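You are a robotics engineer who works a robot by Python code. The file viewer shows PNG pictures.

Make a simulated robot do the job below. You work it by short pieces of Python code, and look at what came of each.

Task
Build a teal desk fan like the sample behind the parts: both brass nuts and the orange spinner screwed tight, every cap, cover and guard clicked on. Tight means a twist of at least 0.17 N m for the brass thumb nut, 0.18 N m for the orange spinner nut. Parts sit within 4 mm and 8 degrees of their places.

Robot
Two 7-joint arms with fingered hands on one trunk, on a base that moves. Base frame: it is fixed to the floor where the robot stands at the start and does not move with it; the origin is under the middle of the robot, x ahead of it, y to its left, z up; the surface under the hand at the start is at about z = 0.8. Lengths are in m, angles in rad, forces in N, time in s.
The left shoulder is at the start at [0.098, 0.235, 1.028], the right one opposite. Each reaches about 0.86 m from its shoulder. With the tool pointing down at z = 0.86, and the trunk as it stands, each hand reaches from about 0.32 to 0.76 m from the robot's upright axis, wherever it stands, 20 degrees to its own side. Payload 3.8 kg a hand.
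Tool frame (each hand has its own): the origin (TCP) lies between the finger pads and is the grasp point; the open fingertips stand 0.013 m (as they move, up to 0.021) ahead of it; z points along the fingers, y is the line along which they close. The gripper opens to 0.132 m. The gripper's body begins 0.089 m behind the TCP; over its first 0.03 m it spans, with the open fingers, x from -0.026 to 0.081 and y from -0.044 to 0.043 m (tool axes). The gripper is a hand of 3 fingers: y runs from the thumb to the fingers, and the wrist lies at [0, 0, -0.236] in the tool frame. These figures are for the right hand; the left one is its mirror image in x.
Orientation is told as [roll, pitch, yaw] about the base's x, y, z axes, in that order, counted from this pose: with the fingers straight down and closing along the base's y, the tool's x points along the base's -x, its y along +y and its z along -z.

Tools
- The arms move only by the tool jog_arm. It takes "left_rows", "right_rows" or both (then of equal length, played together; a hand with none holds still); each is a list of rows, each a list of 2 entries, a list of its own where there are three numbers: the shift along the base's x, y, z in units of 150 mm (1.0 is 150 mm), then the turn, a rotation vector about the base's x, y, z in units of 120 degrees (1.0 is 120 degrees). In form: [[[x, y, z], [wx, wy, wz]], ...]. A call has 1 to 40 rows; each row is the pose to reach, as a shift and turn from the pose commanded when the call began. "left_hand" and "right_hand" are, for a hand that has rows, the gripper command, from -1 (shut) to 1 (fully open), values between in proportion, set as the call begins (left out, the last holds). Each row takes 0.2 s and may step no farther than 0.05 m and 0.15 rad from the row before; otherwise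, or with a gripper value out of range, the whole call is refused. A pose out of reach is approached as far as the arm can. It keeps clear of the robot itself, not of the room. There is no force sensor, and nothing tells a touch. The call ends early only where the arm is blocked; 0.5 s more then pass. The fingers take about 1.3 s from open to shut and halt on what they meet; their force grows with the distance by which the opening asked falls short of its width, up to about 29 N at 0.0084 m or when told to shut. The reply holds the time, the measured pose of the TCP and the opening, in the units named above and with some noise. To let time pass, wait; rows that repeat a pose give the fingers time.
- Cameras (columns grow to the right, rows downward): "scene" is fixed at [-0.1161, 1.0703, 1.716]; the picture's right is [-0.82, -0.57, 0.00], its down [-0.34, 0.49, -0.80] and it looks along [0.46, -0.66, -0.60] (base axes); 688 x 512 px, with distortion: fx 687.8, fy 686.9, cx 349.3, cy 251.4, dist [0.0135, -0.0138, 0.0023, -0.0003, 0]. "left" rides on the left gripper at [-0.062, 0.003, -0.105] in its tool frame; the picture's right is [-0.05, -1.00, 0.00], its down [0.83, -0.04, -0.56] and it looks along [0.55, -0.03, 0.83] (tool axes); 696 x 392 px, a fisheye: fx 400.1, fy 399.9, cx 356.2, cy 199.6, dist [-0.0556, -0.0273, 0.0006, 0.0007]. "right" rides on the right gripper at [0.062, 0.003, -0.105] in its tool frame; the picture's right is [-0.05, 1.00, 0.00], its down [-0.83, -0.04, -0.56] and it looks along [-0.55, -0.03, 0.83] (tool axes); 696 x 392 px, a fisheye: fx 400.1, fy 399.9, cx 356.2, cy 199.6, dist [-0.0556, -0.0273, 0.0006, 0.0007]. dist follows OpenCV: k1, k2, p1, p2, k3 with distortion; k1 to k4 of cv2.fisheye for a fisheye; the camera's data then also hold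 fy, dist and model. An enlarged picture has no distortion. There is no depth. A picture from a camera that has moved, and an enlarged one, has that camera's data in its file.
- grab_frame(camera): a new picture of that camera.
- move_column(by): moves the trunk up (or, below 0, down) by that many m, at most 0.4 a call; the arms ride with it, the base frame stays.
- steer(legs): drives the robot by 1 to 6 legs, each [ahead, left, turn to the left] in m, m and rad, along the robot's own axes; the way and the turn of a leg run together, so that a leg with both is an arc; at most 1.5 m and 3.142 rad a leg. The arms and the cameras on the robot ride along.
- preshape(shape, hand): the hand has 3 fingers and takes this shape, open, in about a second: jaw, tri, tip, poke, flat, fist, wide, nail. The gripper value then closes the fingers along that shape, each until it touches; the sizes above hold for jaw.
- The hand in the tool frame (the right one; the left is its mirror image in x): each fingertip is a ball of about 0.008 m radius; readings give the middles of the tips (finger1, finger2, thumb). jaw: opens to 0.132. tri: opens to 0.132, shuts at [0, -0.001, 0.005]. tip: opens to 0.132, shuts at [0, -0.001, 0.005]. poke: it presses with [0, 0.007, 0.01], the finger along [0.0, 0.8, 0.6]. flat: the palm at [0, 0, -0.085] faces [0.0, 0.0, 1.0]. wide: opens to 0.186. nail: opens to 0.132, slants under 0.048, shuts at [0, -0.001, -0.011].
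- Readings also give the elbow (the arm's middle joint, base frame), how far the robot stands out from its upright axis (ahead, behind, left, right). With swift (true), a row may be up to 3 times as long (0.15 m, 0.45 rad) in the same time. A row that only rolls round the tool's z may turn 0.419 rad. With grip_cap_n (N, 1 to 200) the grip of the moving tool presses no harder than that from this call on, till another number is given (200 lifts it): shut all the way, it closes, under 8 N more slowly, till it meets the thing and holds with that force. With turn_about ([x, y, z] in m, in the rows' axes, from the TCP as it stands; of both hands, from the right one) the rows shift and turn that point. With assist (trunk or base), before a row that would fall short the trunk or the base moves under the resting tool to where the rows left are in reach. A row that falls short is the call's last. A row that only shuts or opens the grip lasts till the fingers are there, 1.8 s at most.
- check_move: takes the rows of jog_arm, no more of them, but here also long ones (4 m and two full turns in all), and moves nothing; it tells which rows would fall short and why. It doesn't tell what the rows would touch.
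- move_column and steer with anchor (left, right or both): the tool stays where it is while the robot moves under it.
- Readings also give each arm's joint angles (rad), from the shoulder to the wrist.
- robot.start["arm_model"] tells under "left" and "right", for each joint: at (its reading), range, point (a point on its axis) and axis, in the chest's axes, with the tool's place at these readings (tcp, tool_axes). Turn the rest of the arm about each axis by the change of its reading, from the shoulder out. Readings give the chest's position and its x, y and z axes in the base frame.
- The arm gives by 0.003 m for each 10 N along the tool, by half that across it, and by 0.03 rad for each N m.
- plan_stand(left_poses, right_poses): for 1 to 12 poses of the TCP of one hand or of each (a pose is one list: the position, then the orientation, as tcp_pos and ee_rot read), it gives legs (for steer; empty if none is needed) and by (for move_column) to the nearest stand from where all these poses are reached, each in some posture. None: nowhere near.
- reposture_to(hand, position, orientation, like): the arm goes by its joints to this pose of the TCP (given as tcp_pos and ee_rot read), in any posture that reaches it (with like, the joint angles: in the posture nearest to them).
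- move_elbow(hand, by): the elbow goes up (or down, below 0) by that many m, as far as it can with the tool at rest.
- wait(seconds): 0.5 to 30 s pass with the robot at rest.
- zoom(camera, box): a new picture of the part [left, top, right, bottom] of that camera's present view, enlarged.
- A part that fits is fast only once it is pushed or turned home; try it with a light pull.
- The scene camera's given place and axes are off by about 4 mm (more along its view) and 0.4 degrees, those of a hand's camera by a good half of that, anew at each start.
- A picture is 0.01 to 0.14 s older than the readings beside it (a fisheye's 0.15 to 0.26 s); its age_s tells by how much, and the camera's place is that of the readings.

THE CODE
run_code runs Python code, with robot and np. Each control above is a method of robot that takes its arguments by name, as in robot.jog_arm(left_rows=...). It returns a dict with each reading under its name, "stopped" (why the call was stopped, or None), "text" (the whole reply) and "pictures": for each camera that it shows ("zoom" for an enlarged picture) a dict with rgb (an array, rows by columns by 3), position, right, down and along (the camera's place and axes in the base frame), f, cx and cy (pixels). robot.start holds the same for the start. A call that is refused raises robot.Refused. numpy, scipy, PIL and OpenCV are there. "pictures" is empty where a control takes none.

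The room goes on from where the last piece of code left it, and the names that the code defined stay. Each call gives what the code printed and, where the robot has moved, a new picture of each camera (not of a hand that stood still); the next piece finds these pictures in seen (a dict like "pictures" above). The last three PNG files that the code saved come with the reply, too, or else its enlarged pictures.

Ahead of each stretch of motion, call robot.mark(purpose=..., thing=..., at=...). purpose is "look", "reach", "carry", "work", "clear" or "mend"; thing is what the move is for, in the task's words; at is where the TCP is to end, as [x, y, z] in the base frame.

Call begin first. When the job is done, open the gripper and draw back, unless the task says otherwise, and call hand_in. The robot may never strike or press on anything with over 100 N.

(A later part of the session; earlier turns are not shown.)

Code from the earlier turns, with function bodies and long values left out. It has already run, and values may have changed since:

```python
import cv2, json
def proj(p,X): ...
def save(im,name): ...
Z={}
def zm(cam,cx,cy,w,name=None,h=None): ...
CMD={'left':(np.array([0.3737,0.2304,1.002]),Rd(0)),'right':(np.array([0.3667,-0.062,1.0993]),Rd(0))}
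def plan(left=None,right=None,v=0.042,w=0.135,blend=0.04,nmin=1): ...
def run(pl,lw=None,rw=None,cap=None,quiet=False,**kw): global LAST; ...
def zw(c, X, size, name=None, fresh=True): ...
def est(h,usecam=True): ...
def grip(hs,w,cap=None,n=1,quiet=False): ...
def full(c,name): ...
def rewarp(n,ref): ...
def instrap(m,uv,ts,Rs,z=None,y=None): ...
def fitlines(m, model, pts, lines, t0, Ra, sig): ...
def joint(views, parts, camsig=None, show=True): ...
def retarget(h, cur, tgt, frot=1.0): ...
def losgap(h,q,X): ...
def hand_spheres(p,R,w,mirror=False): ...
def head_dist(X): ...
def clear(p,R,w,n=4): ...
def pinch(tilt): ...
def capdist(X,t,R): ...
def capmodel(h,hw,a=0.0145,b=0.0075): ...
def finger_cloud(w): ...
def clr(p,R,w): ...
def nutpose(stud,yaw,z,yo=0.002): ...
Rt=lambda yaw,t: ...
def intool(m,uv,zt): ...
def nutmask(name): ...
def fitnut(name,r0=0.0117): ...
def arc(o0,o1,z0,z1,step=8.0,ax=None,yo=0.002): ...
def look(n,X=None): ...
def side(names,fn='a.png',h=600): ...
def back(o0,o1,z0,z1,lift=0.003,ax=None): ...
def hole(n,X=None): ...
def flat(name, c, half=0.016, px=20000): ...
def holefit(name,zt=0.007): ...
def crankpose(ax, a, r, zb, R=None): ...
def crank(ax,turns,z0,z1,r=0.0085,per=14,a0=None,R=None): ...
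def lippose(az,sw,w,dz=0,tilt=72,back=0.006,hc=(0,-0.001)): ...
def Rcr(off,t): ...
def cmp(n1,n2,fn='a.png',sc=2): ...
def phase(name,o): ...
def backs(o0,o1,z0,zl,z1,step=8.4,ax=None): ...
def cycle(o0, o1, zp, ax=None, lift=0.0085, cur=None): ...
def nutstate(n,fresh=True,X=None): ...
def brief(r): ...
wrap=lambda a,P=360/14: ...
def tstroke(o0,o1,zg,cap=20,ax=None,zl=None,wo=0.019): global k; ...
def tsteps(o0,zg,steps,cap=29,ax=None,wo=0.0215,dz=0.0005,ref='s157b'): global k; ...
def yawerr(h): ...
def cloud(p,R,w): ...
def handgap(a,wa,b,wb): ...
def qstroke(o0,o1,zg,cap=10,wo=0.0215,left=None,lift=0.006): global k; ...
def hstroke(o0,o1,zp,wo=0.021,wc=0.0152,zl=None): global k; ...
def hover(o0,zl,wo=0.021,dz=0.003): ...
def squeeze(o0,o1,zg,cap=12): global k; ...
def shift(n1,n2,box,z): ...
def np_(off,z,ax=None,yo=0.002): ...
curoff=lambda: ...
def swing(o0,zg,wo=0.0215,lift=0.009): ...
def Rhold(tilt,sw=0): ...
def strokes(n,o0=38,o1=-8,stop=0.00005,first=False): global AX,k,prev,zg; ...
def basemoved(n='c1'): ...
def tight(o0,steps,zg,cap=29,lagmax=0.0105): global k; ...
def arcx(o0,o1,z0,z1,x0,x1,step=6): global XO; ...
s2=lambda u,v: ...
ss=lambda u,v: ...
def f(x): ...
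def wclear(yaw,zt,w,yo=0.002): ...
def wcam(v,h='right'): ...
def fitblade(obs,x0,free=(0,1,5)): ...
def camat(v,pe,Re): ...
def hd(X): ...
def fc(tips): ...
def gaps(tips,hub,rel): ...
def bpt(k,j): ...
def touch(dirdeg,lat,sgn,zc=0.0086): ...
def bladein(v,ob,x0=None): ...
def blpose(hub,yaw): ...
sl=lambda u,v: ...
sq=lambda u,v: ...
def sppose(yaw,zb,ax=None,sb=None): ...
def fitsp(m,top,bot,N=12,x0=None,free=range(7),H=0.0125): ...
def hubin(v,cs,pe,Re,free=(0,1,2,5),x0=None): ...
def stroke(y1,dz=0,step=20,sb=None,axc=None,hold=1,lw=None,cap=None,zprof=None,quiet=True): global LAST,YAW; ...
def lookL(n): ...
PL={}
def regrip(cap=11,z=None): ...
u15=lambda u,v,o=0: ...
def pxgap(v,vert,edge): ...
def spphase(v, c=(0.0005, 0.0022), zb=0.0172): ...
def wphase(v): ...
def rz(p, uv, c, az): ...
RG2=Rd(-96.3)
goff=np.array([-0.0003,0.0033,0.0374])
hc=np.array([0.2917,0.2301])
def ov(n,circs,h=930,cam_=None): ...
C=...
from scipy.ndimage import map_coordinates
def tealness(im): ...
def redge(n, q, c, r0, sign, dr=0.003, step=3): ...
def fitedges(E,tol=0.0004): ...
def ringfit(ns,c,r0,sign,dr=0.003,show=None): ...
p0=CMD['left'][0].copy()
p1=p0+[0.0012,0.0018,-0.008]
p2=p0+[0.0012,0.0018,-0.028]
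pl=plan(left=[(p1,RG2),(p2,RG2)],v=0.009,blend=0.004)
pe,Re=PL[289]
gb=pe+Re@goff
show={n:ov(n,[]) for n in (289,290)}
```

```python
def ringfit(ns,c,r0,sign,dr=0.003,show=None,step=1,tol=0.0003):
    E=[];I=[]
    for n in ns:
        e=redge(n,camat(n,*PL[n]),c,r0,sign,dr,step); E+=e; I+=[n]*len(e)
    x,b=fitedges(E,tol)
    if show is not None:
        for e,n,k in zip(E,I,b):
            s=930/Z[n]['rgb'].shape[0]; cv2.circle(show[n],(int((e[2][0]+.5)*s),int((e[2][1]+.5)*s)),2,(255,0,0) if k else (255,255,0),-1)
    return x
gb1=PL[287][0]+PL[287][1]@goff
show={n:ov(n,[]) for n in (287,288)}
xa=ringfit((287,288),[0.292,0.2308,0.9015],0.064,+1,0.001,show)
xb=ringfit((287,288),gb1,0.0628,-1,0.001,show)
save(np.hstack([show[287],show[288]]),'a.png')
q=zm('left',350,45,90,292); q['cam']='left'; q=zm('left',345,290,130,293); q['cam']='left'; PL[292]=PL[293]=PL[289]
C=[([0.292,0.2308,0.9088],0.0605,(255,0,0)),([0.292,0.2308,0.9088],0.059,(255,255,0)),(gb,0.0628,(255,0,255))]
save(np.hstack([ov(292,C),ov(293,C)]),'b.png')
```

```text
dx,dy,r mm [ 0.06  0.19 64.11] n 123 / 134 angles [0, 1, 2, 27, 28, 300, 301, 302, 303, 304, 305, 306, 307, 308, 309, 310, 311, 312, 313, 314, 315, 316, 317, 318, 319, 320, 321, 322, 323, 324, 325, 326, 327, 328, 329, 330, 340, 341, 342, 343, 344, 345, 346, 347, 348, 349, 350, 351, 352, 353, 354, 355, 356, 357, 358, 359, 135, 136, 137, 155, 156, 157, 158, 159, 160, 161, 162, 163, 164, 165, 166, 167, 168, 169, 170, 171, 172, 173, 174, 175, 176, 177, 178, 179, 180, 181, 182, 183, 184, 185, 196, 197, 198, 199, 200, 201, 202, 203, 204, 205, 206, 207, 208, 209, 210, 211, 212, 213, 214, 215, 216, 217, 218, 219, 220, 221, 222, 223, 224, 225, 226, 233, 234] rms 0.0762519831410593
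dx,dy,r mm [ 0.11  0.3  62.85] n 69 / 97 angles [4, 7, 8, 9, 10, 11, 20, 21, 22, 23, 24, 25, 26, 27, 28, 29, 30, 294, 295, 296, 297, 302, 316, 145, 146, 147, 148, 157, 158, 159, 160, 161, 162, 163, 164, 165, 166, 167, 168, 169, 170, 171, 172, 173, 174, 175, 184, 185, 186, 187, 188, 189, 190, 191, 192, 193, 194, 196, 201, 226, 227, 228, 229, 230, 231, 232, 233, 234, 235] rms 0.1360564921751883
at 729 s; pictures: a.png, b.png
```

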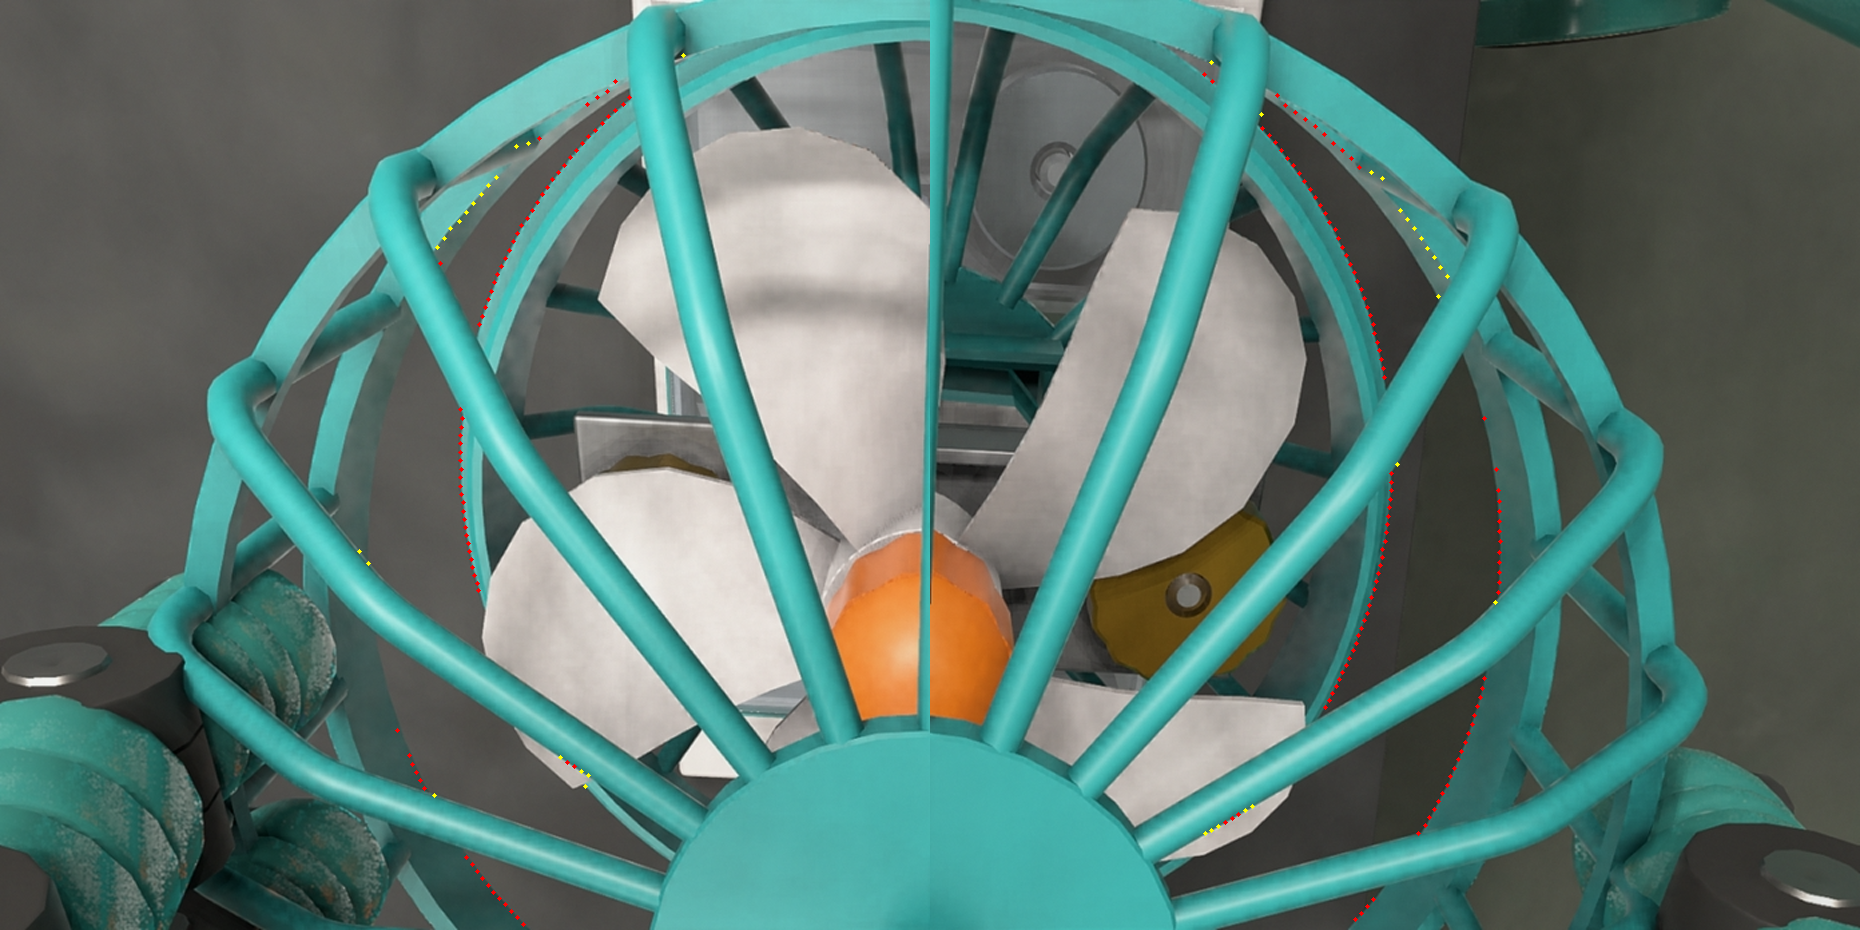

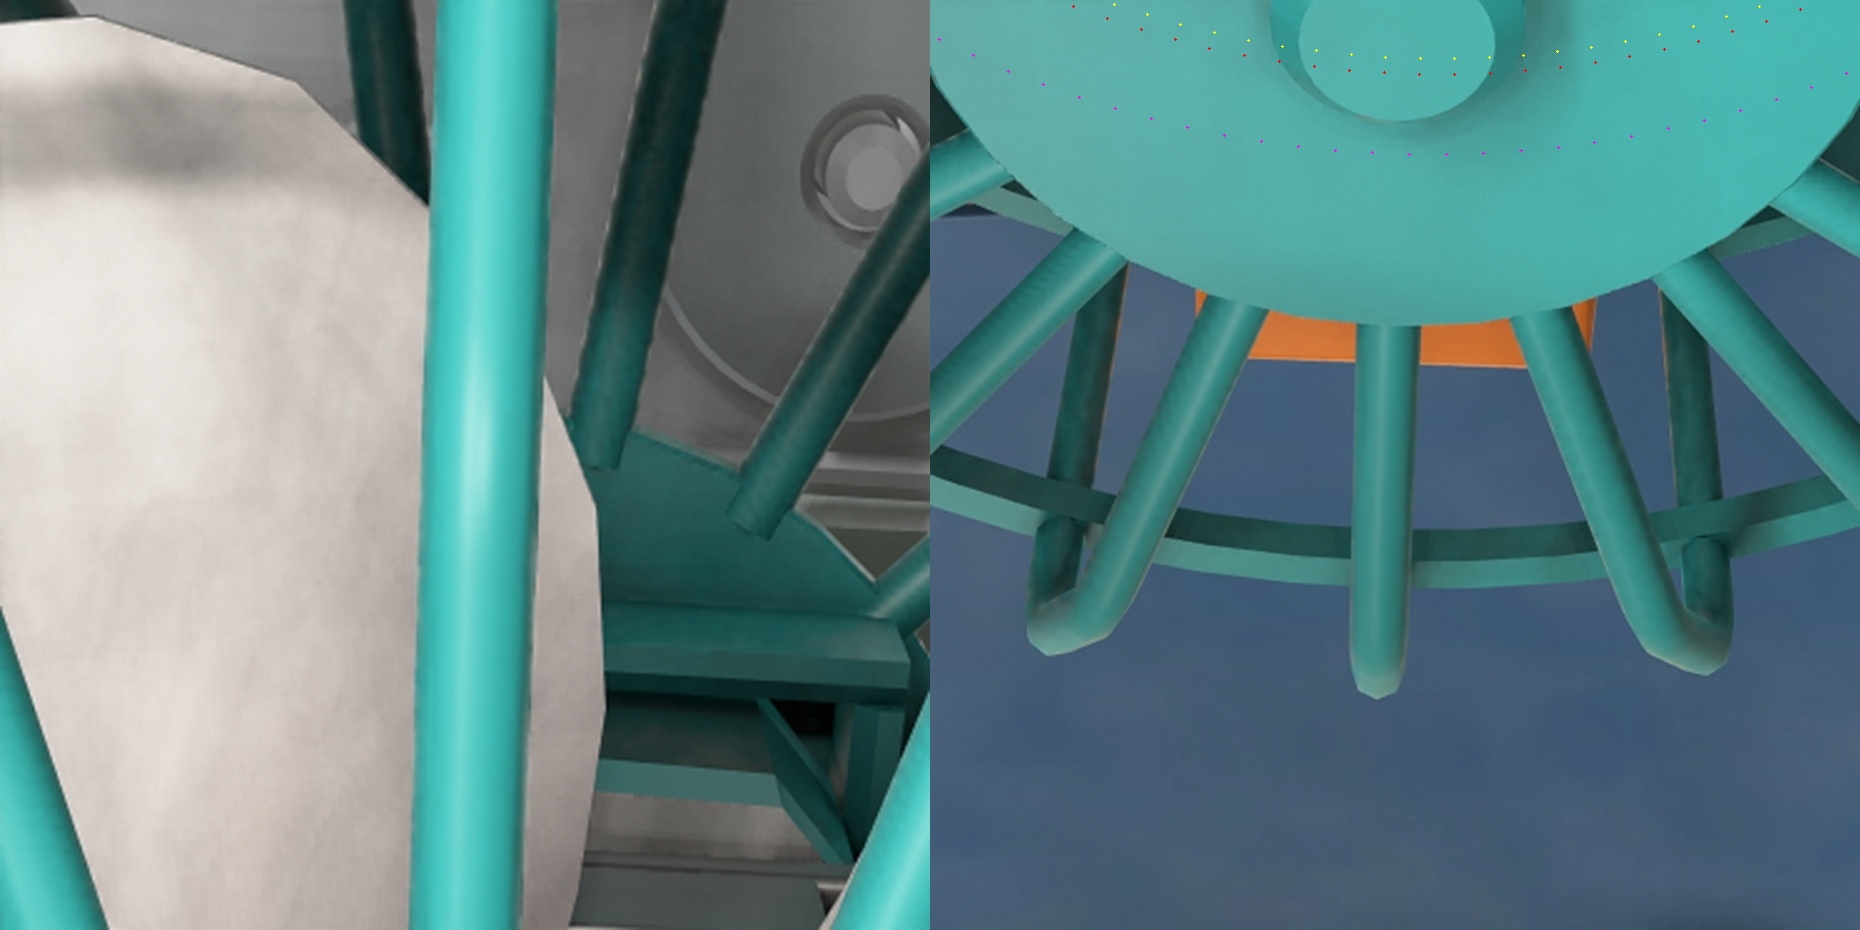

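```python
p0=CMD['left'][0].copy(); d=np.array([-0.0006,-0.0003,0])
pl={'left':[(p0+d+[0,0,-z],RG2) for z in (0.002,0.004,0.006,0.0075,0.009,0.009,0.009)]}
r=run(pl)
def look2(n):
    for k,(u,v) in zip((n,n+1),((245,100),(455,100))):
        q=zm('left',u,v,200,k); q['cam']='left'
    PL[n]=PL[n+1]=est('left'); pe,Re=PL[n]; print(pe,pe+Re@goff)
    zw('scene',[0.292,0.25,0.90],0.17,n+2)
    side([n,n+1],'a.png',930); side([n+2],'b.png',1020)
look2(294)
```

```text
t 730.2 stopped None
  left [0.289  0.2316 0.9442] err mm [-1.6  0.3  2.2] rpy [ -0.3   0.  -96.4] rerr [ 0.001  0.005 -0.001] w 0.1212 elbow [0.2374, 0.5236, 1.1597]
     q [1.258, 1.129, -1.002, 2.375, -1.604, 1.644, -1.756] tips [[-0.0122, 0.0652, 0.0074], [0.0123, 0.0637, 0.0076], [0.0011, -0.0662, 0.0063]]
[0.288  0.2315 0.9442] [0.291  0.2308 0.9068]
at 730 s; pictures: scene, left, a.png, b.png
```

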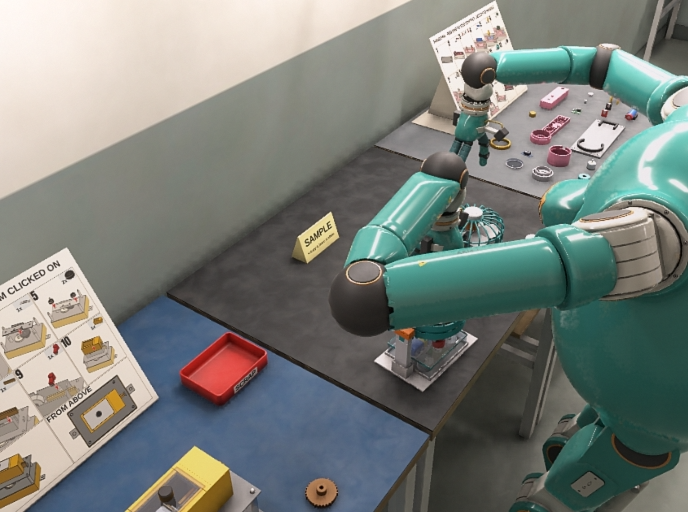

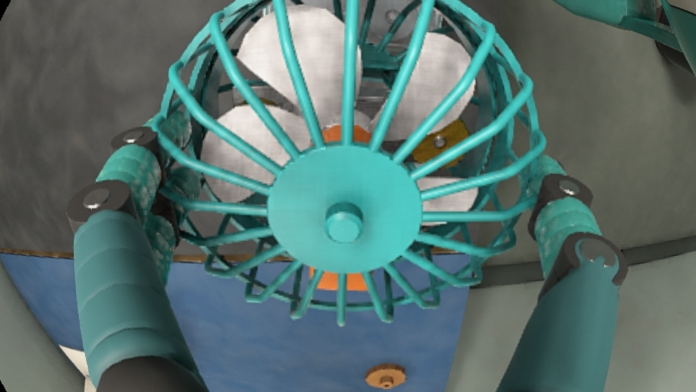

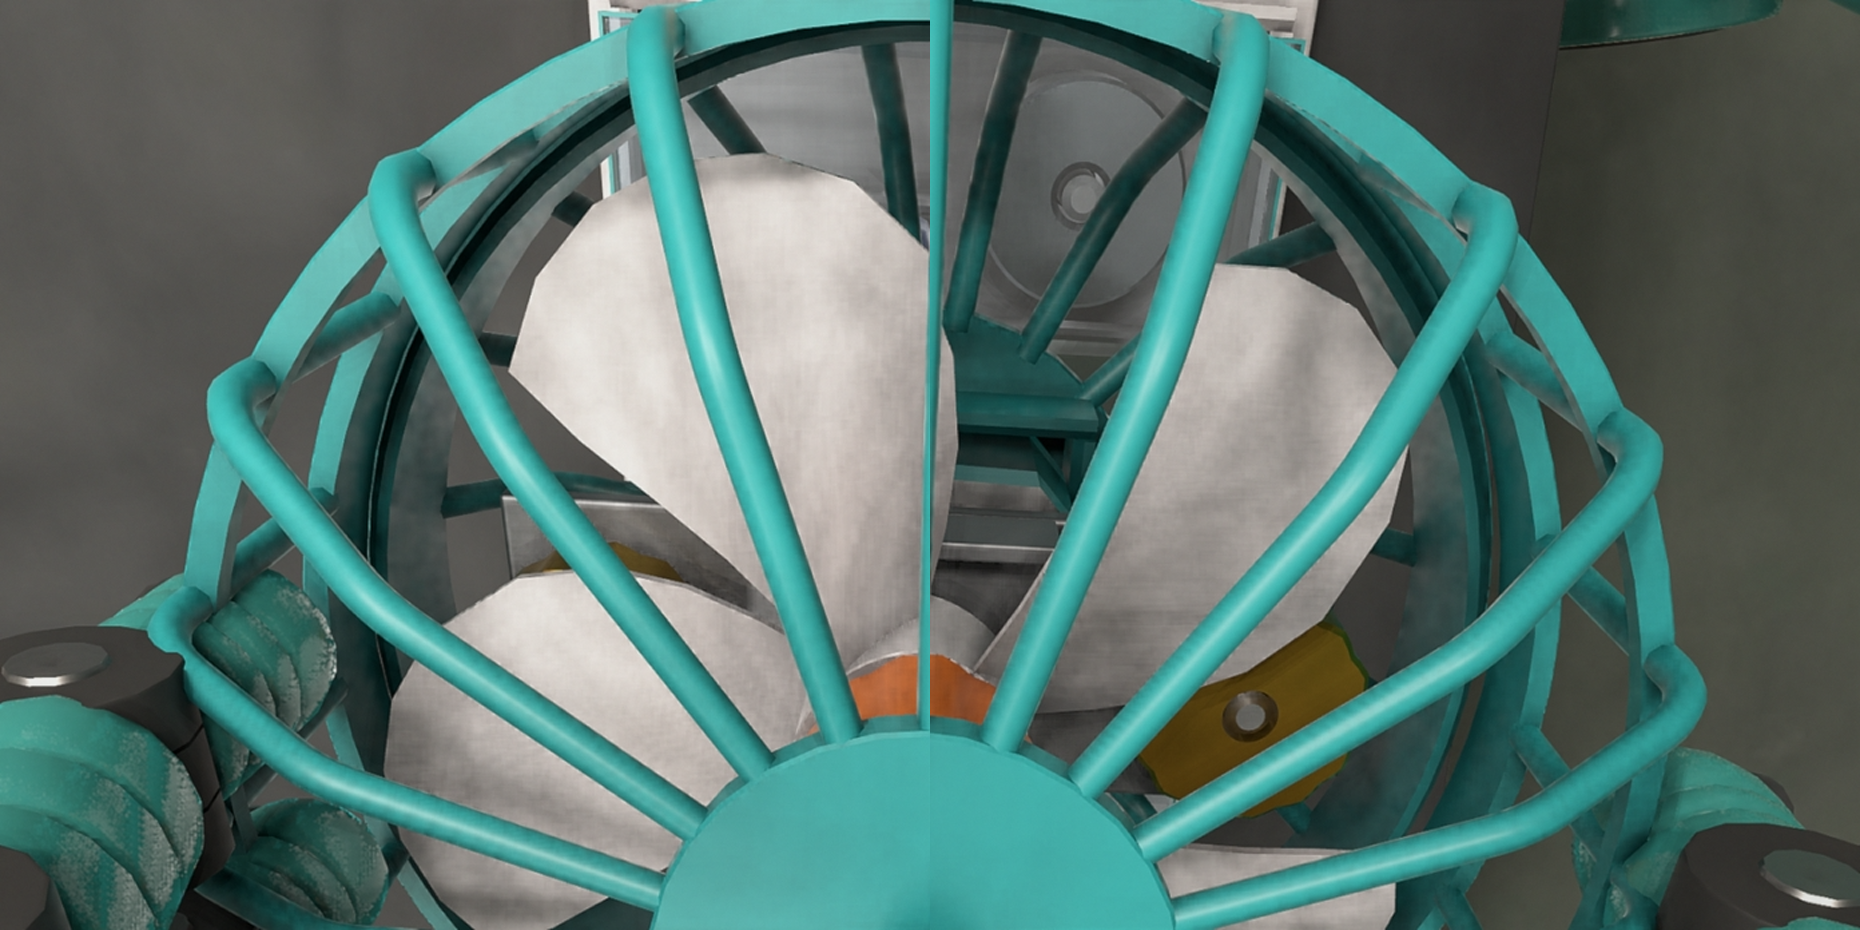

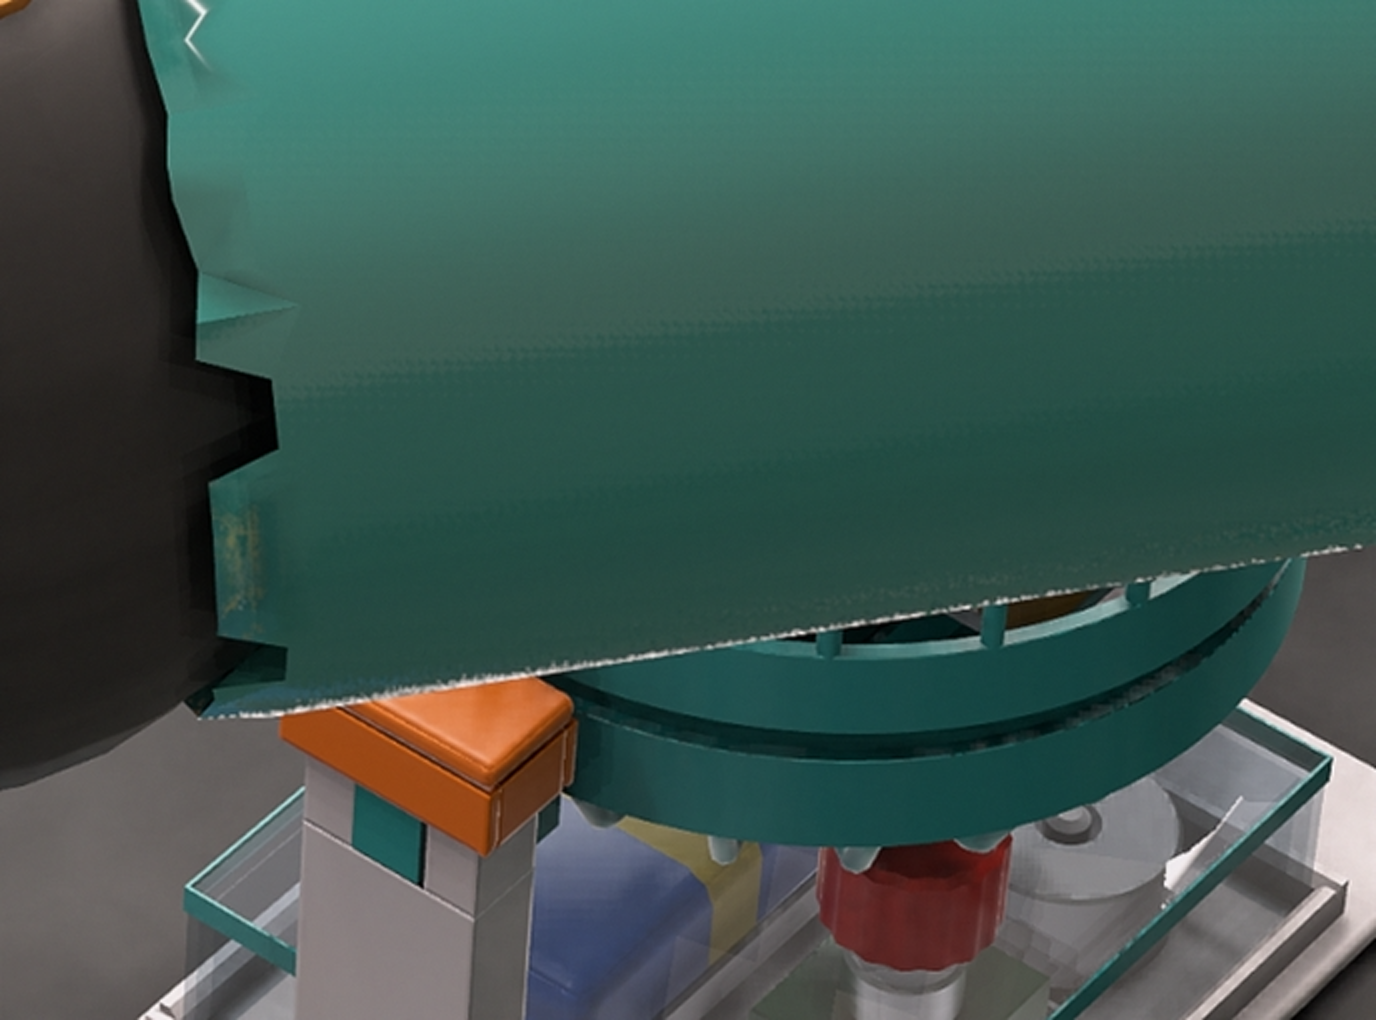

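```python
p0=CMD['left'][0].copy()
r=run({'left':[(p0+[0.0002,0,-z],RG2) for z in (0.001,0.002,0.002)]})
robot.mark(purpose="clear",thing="front guard",at=[0.292,0.231,0.985])
r=grip(['left'],0.132,n=3)
look2(297)
```

```text
t 730.9 stopped None
  left [0.2873 0.2306 0.9411] err mm [-3.5 -0.7  1.1] rpy [ -0.5  -0.1 -96.5] rerr [ 0.     0.009 -0.003] w 0.1214 elbow [0.2378, 0.5259, 1.1609]
     q [1.255, 1.126, -1.005, 2.374, -1.613, 1.641, -1.756] tips [[-0.0122, 0.0652, 0.0074], [0.0123, 0.0637, 0.0076], [0.0011, -0.0662, 0.0063]]
t 732.3 stopped None
  left [0.2885 0.2303 0.9407] err mm [-2.3 -1.   0.7] rpy [ -0.3   0.  -96.4] rerr [ 0.001  0.006 -0.001] w 0.1318 elbow [0.2357, 0.5259, 1.1583]
     q [1.253, 1.126, -1.007, 2.374, -1.616, 1.641, -1.756] tips [[-0.0117, 0.0743, 0.0047], [0.0118, 0.0733, 0.0052], [0.0005, -0.0753, 0.0037]]
[0.2887 0.231  0.9408] [0.2917 0.2303 0.9034]
at 732 s; pictures: scene, left, a.png, b.png
```

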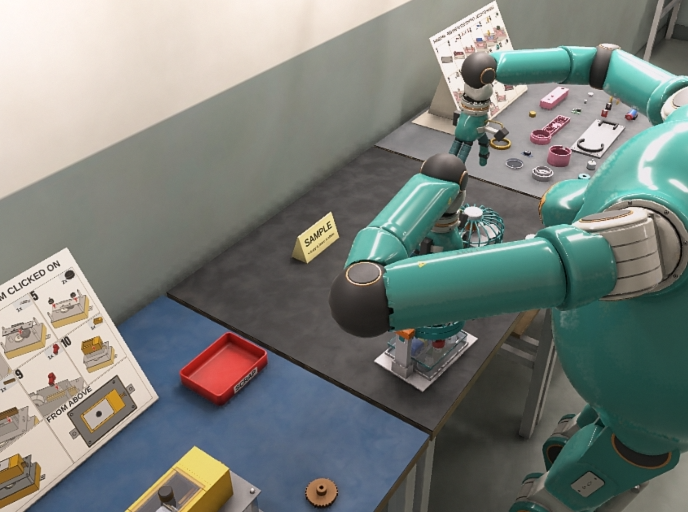

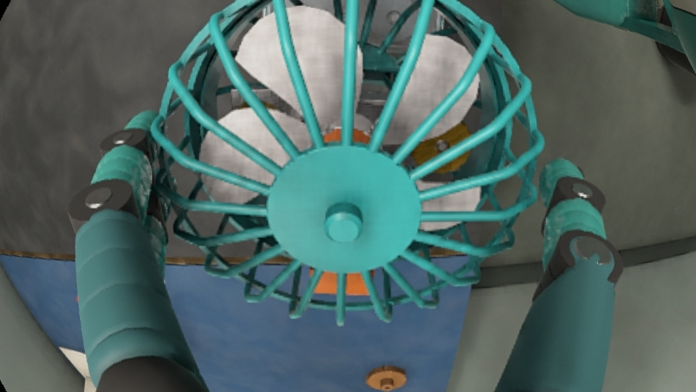

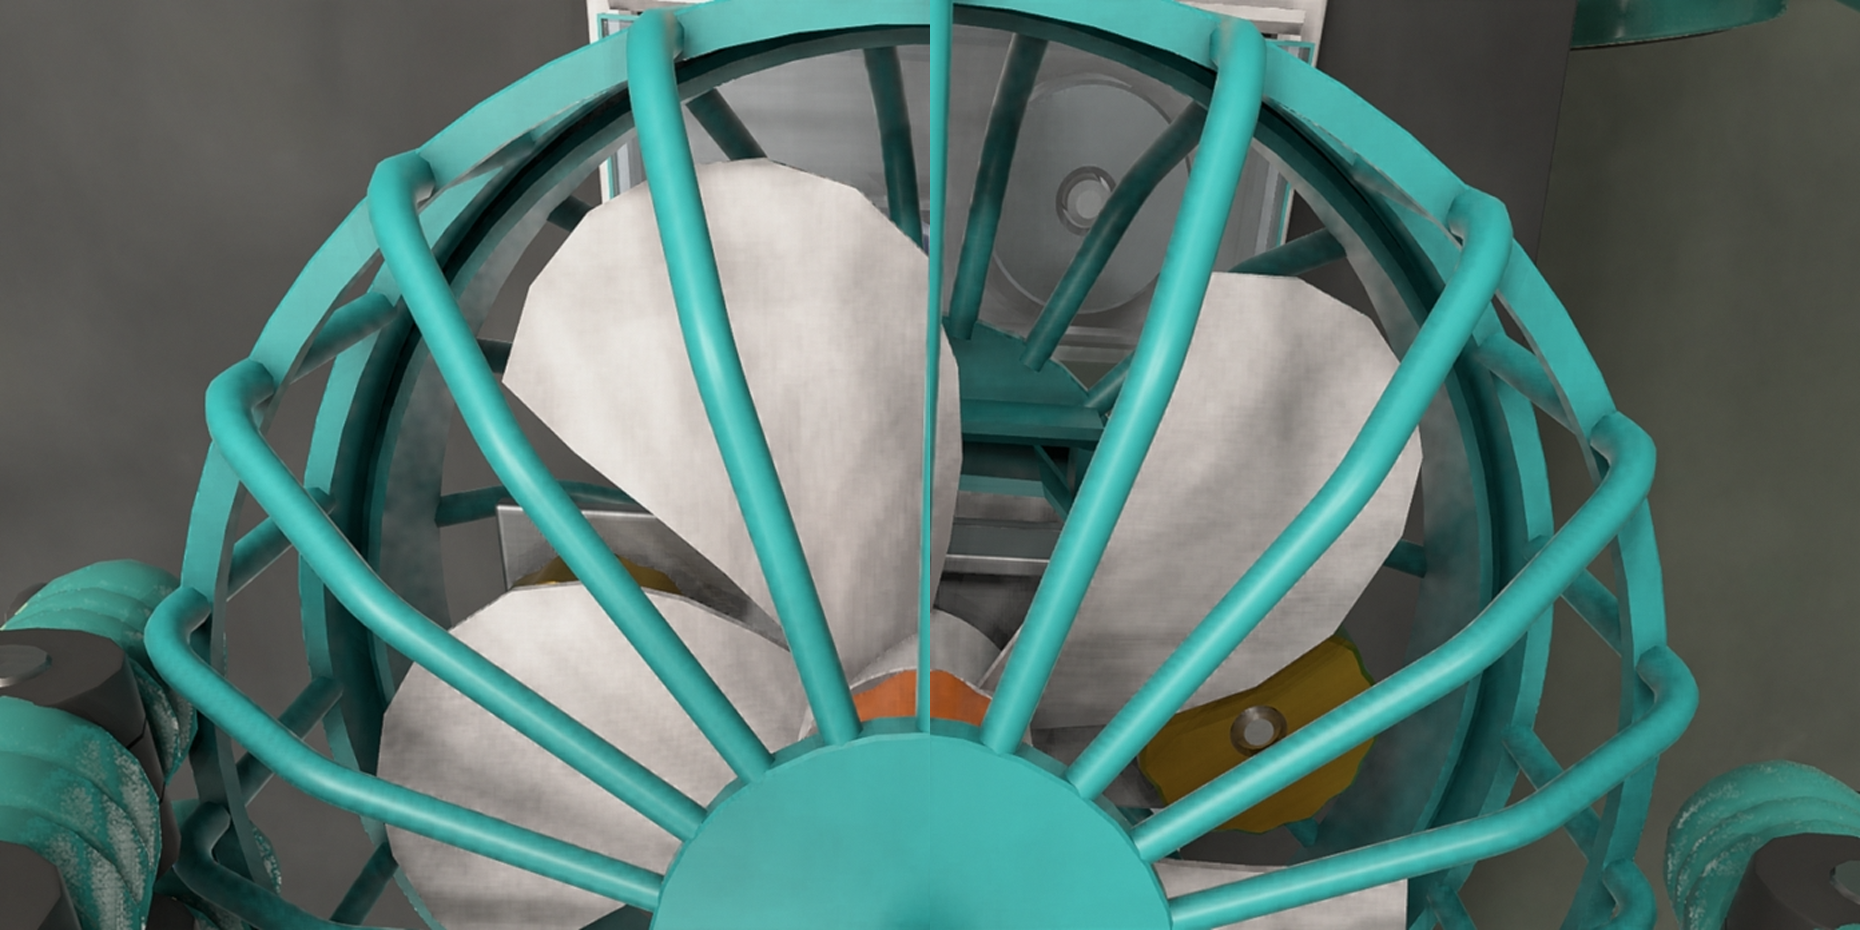

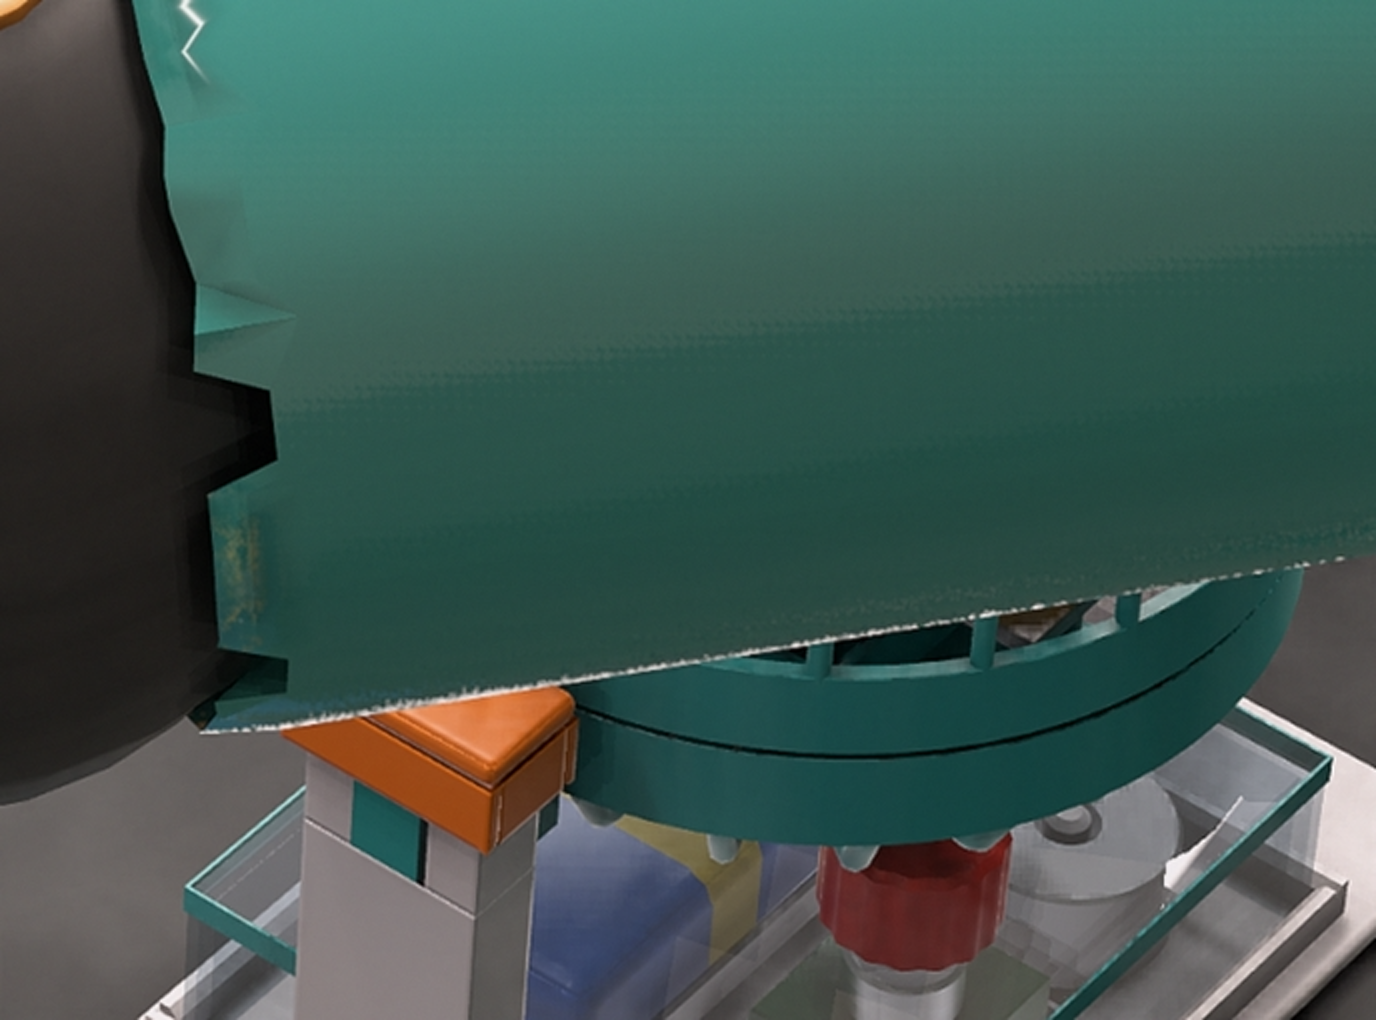

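```python
p0=CMD['left'][0].copy(); print(p0)
Z['g_before']=Z[299]
px=np.array([0.2922,0.2313])
r=run({'left':[(np.array([p0[0]+0.001,p0[1],0.946]),RG2),(np.array([*px,0.962]),RG2),(np.array([*px,0.980]),RG2),(np.array([*px,0.992]),RG2)]},quiet=True)
robot.mark(purpose="reach",thing="front guard",at=[0.292,0.231,0.981])
r=run({'left':[(np.array([*px,z]),RG2) for z in (0.996,0.997,0.997,0.996,0.993,0.988,0.984,0.982,0.982)]},lw=0.006,cap=200)
full('left',300); PL[300]=est('left'); print(PL[300][0])
q=zw('left',[0.2918,0.2305,0.963],0.07,301); PL[301]=PL[300]
zw('scene',[0.292,0.25,0.90],0.17,302)
side([300,301],'a.png',650); side([302],'b.png',1020)
```

```text
[0.2908 0.2313 0.94  ]
t 735.8 stopped None
  left [0.2897 0.2315 0.9838] err mm [-2.5  0.2  1.8] rpy [ -0.4  -0.1 -96.4] rerr [-0.001  0.007 -0.001] w 0.0122 elbow [0.2426, 0.5231, 1.1849]
     q [1.342, 1.15, -0.951, 2.363, -1.48, 1.681, -1.752] tips [[-0.0115, 0.0107, 0.0053], [0.0121, 0.01, 0.0053], [0.0007, -0.0162, 0.0035]]
[0.2895 0.2311 0.9836]
at 736 s; pictures: scene, left, a.png, b.png
```

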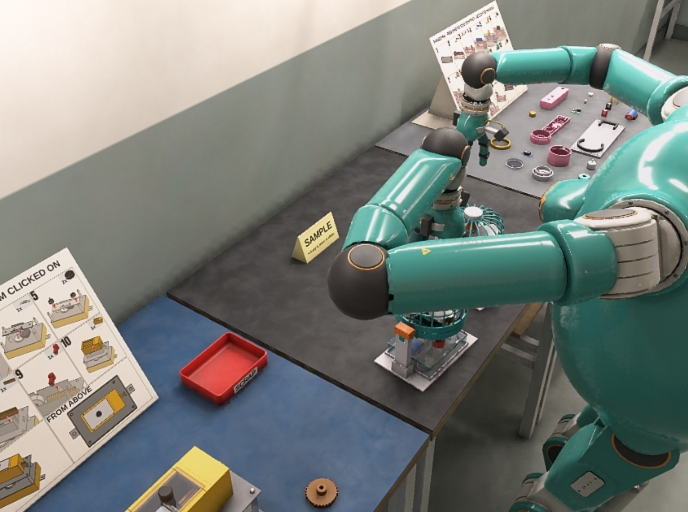

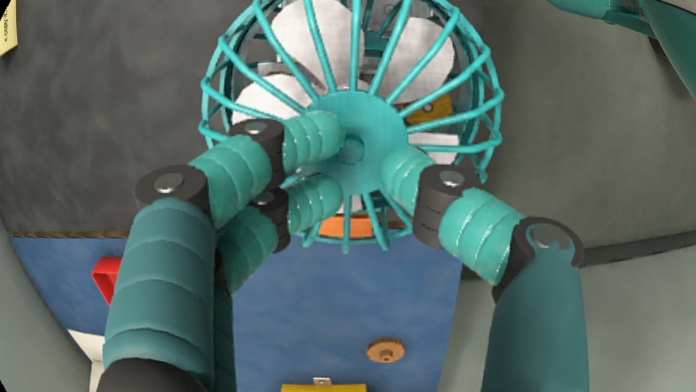

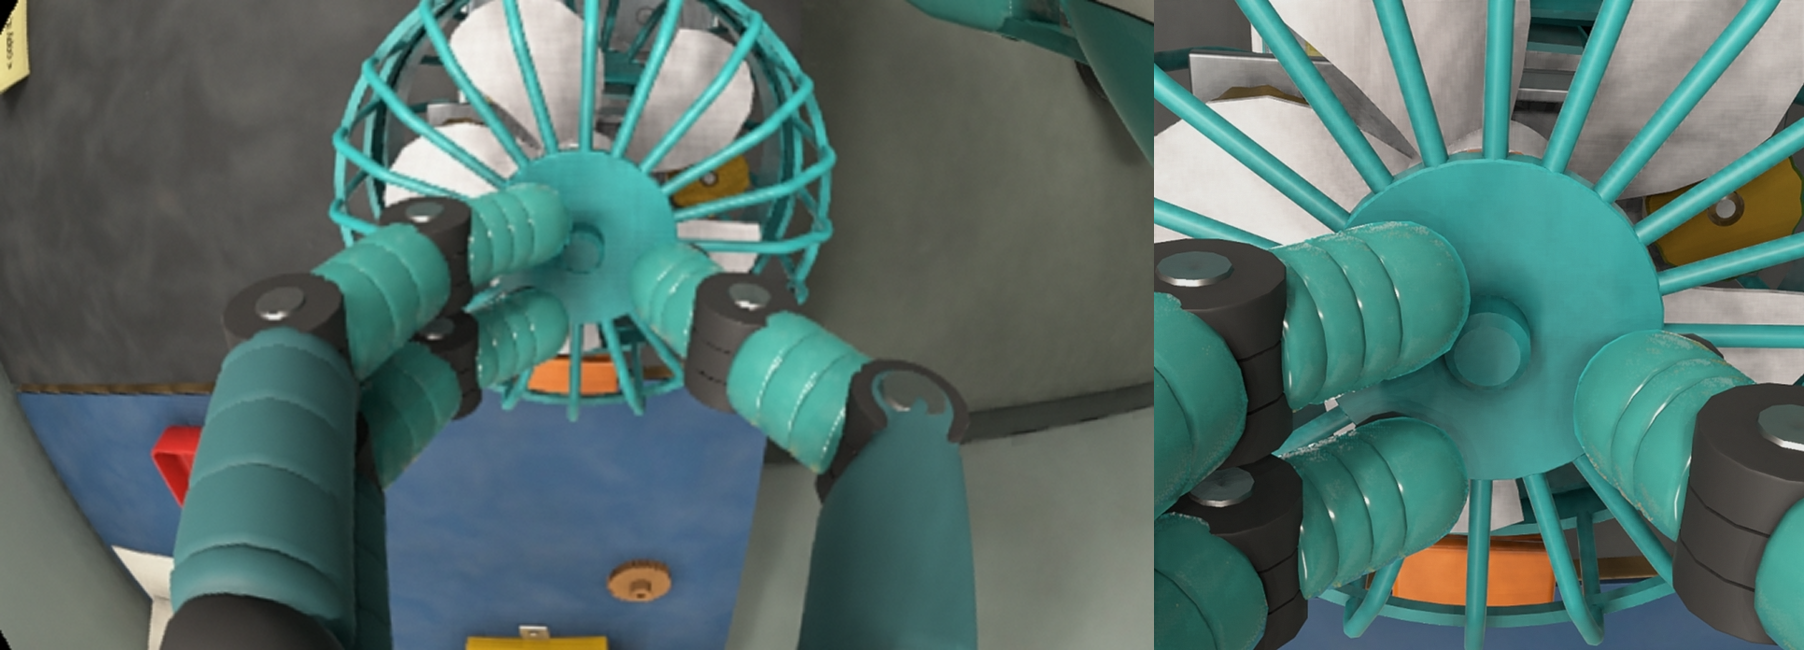

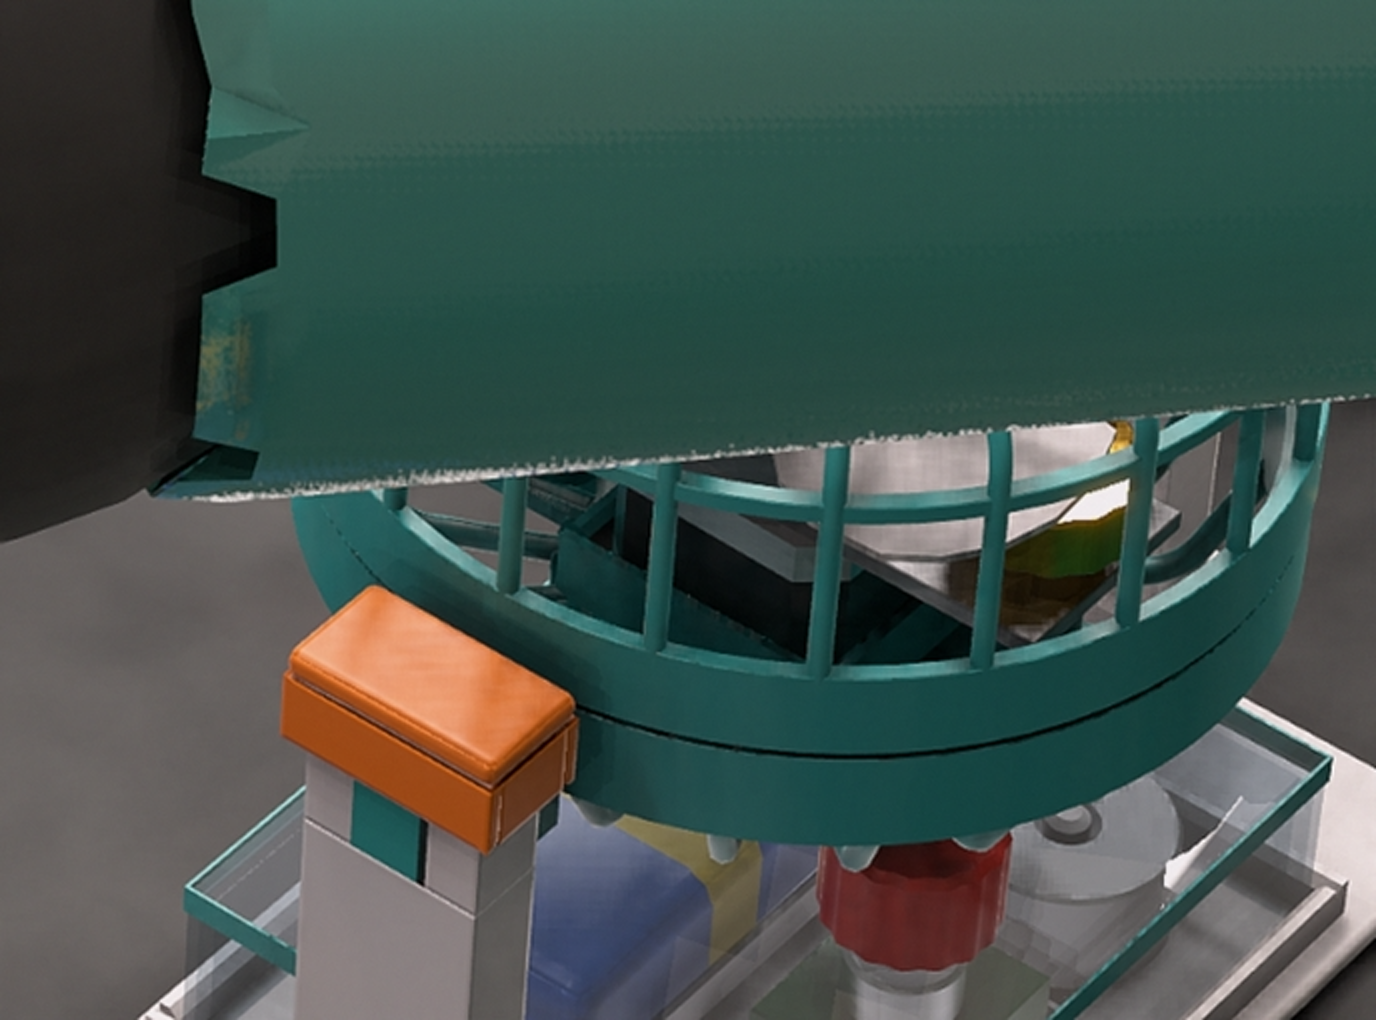

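```python
robot.mark(purpose="work",thing="front guard",at=[0.292,0.231,0.973])
px=np.array([0.2935,0.2312])
r=run({'left':[(np.array([*px,z]),RG2) for z in (0.979,0.976,0.973,0.970,0.9675,0.9675,0.9675)]})
def lookp(n):
    full('left',n); PL[n]=PL[n+1]=est('left'); print('est',PL[n][0],'cmd',CMD['left'][0],'dz',PL[n][0][2]-CMD['left'][0][2])
    zw('left',[0.2918,0.2305,0.963],0.07,n+1)
    zw('scene',[0.292,0.25,0.90],0.17,n+2)
    side([n,n+1],'a.png',650); side([n+2],'b.png',1020)
lookp(303)
```

```text
t 737.8 stopped None
  left [0.2914 0.2316 0.9766] err mm [-2.1  0.4  9.1] rpy [ -0.1  -0.2 -96.4] rerr [-0.003  0.001 -0.002] w 0.007 elbow [0.2392, 0.5244, 1.1816]
     q [1.323, 1.152, -0.958, 2.361, -1.51, 1.669, -1.765] tips [[-0.0122, 0.0101, 0.0049], [0.0121, 0.01, 0.0053], [0.0003, -0.0113, 0.0023]]
est [0.2923 0.2317 0.9769] cmd [0.2935 0.2312 0.9675] dz 0.009378278236148896
at 738 s; pictures: scene, left, a.png, b.png
```

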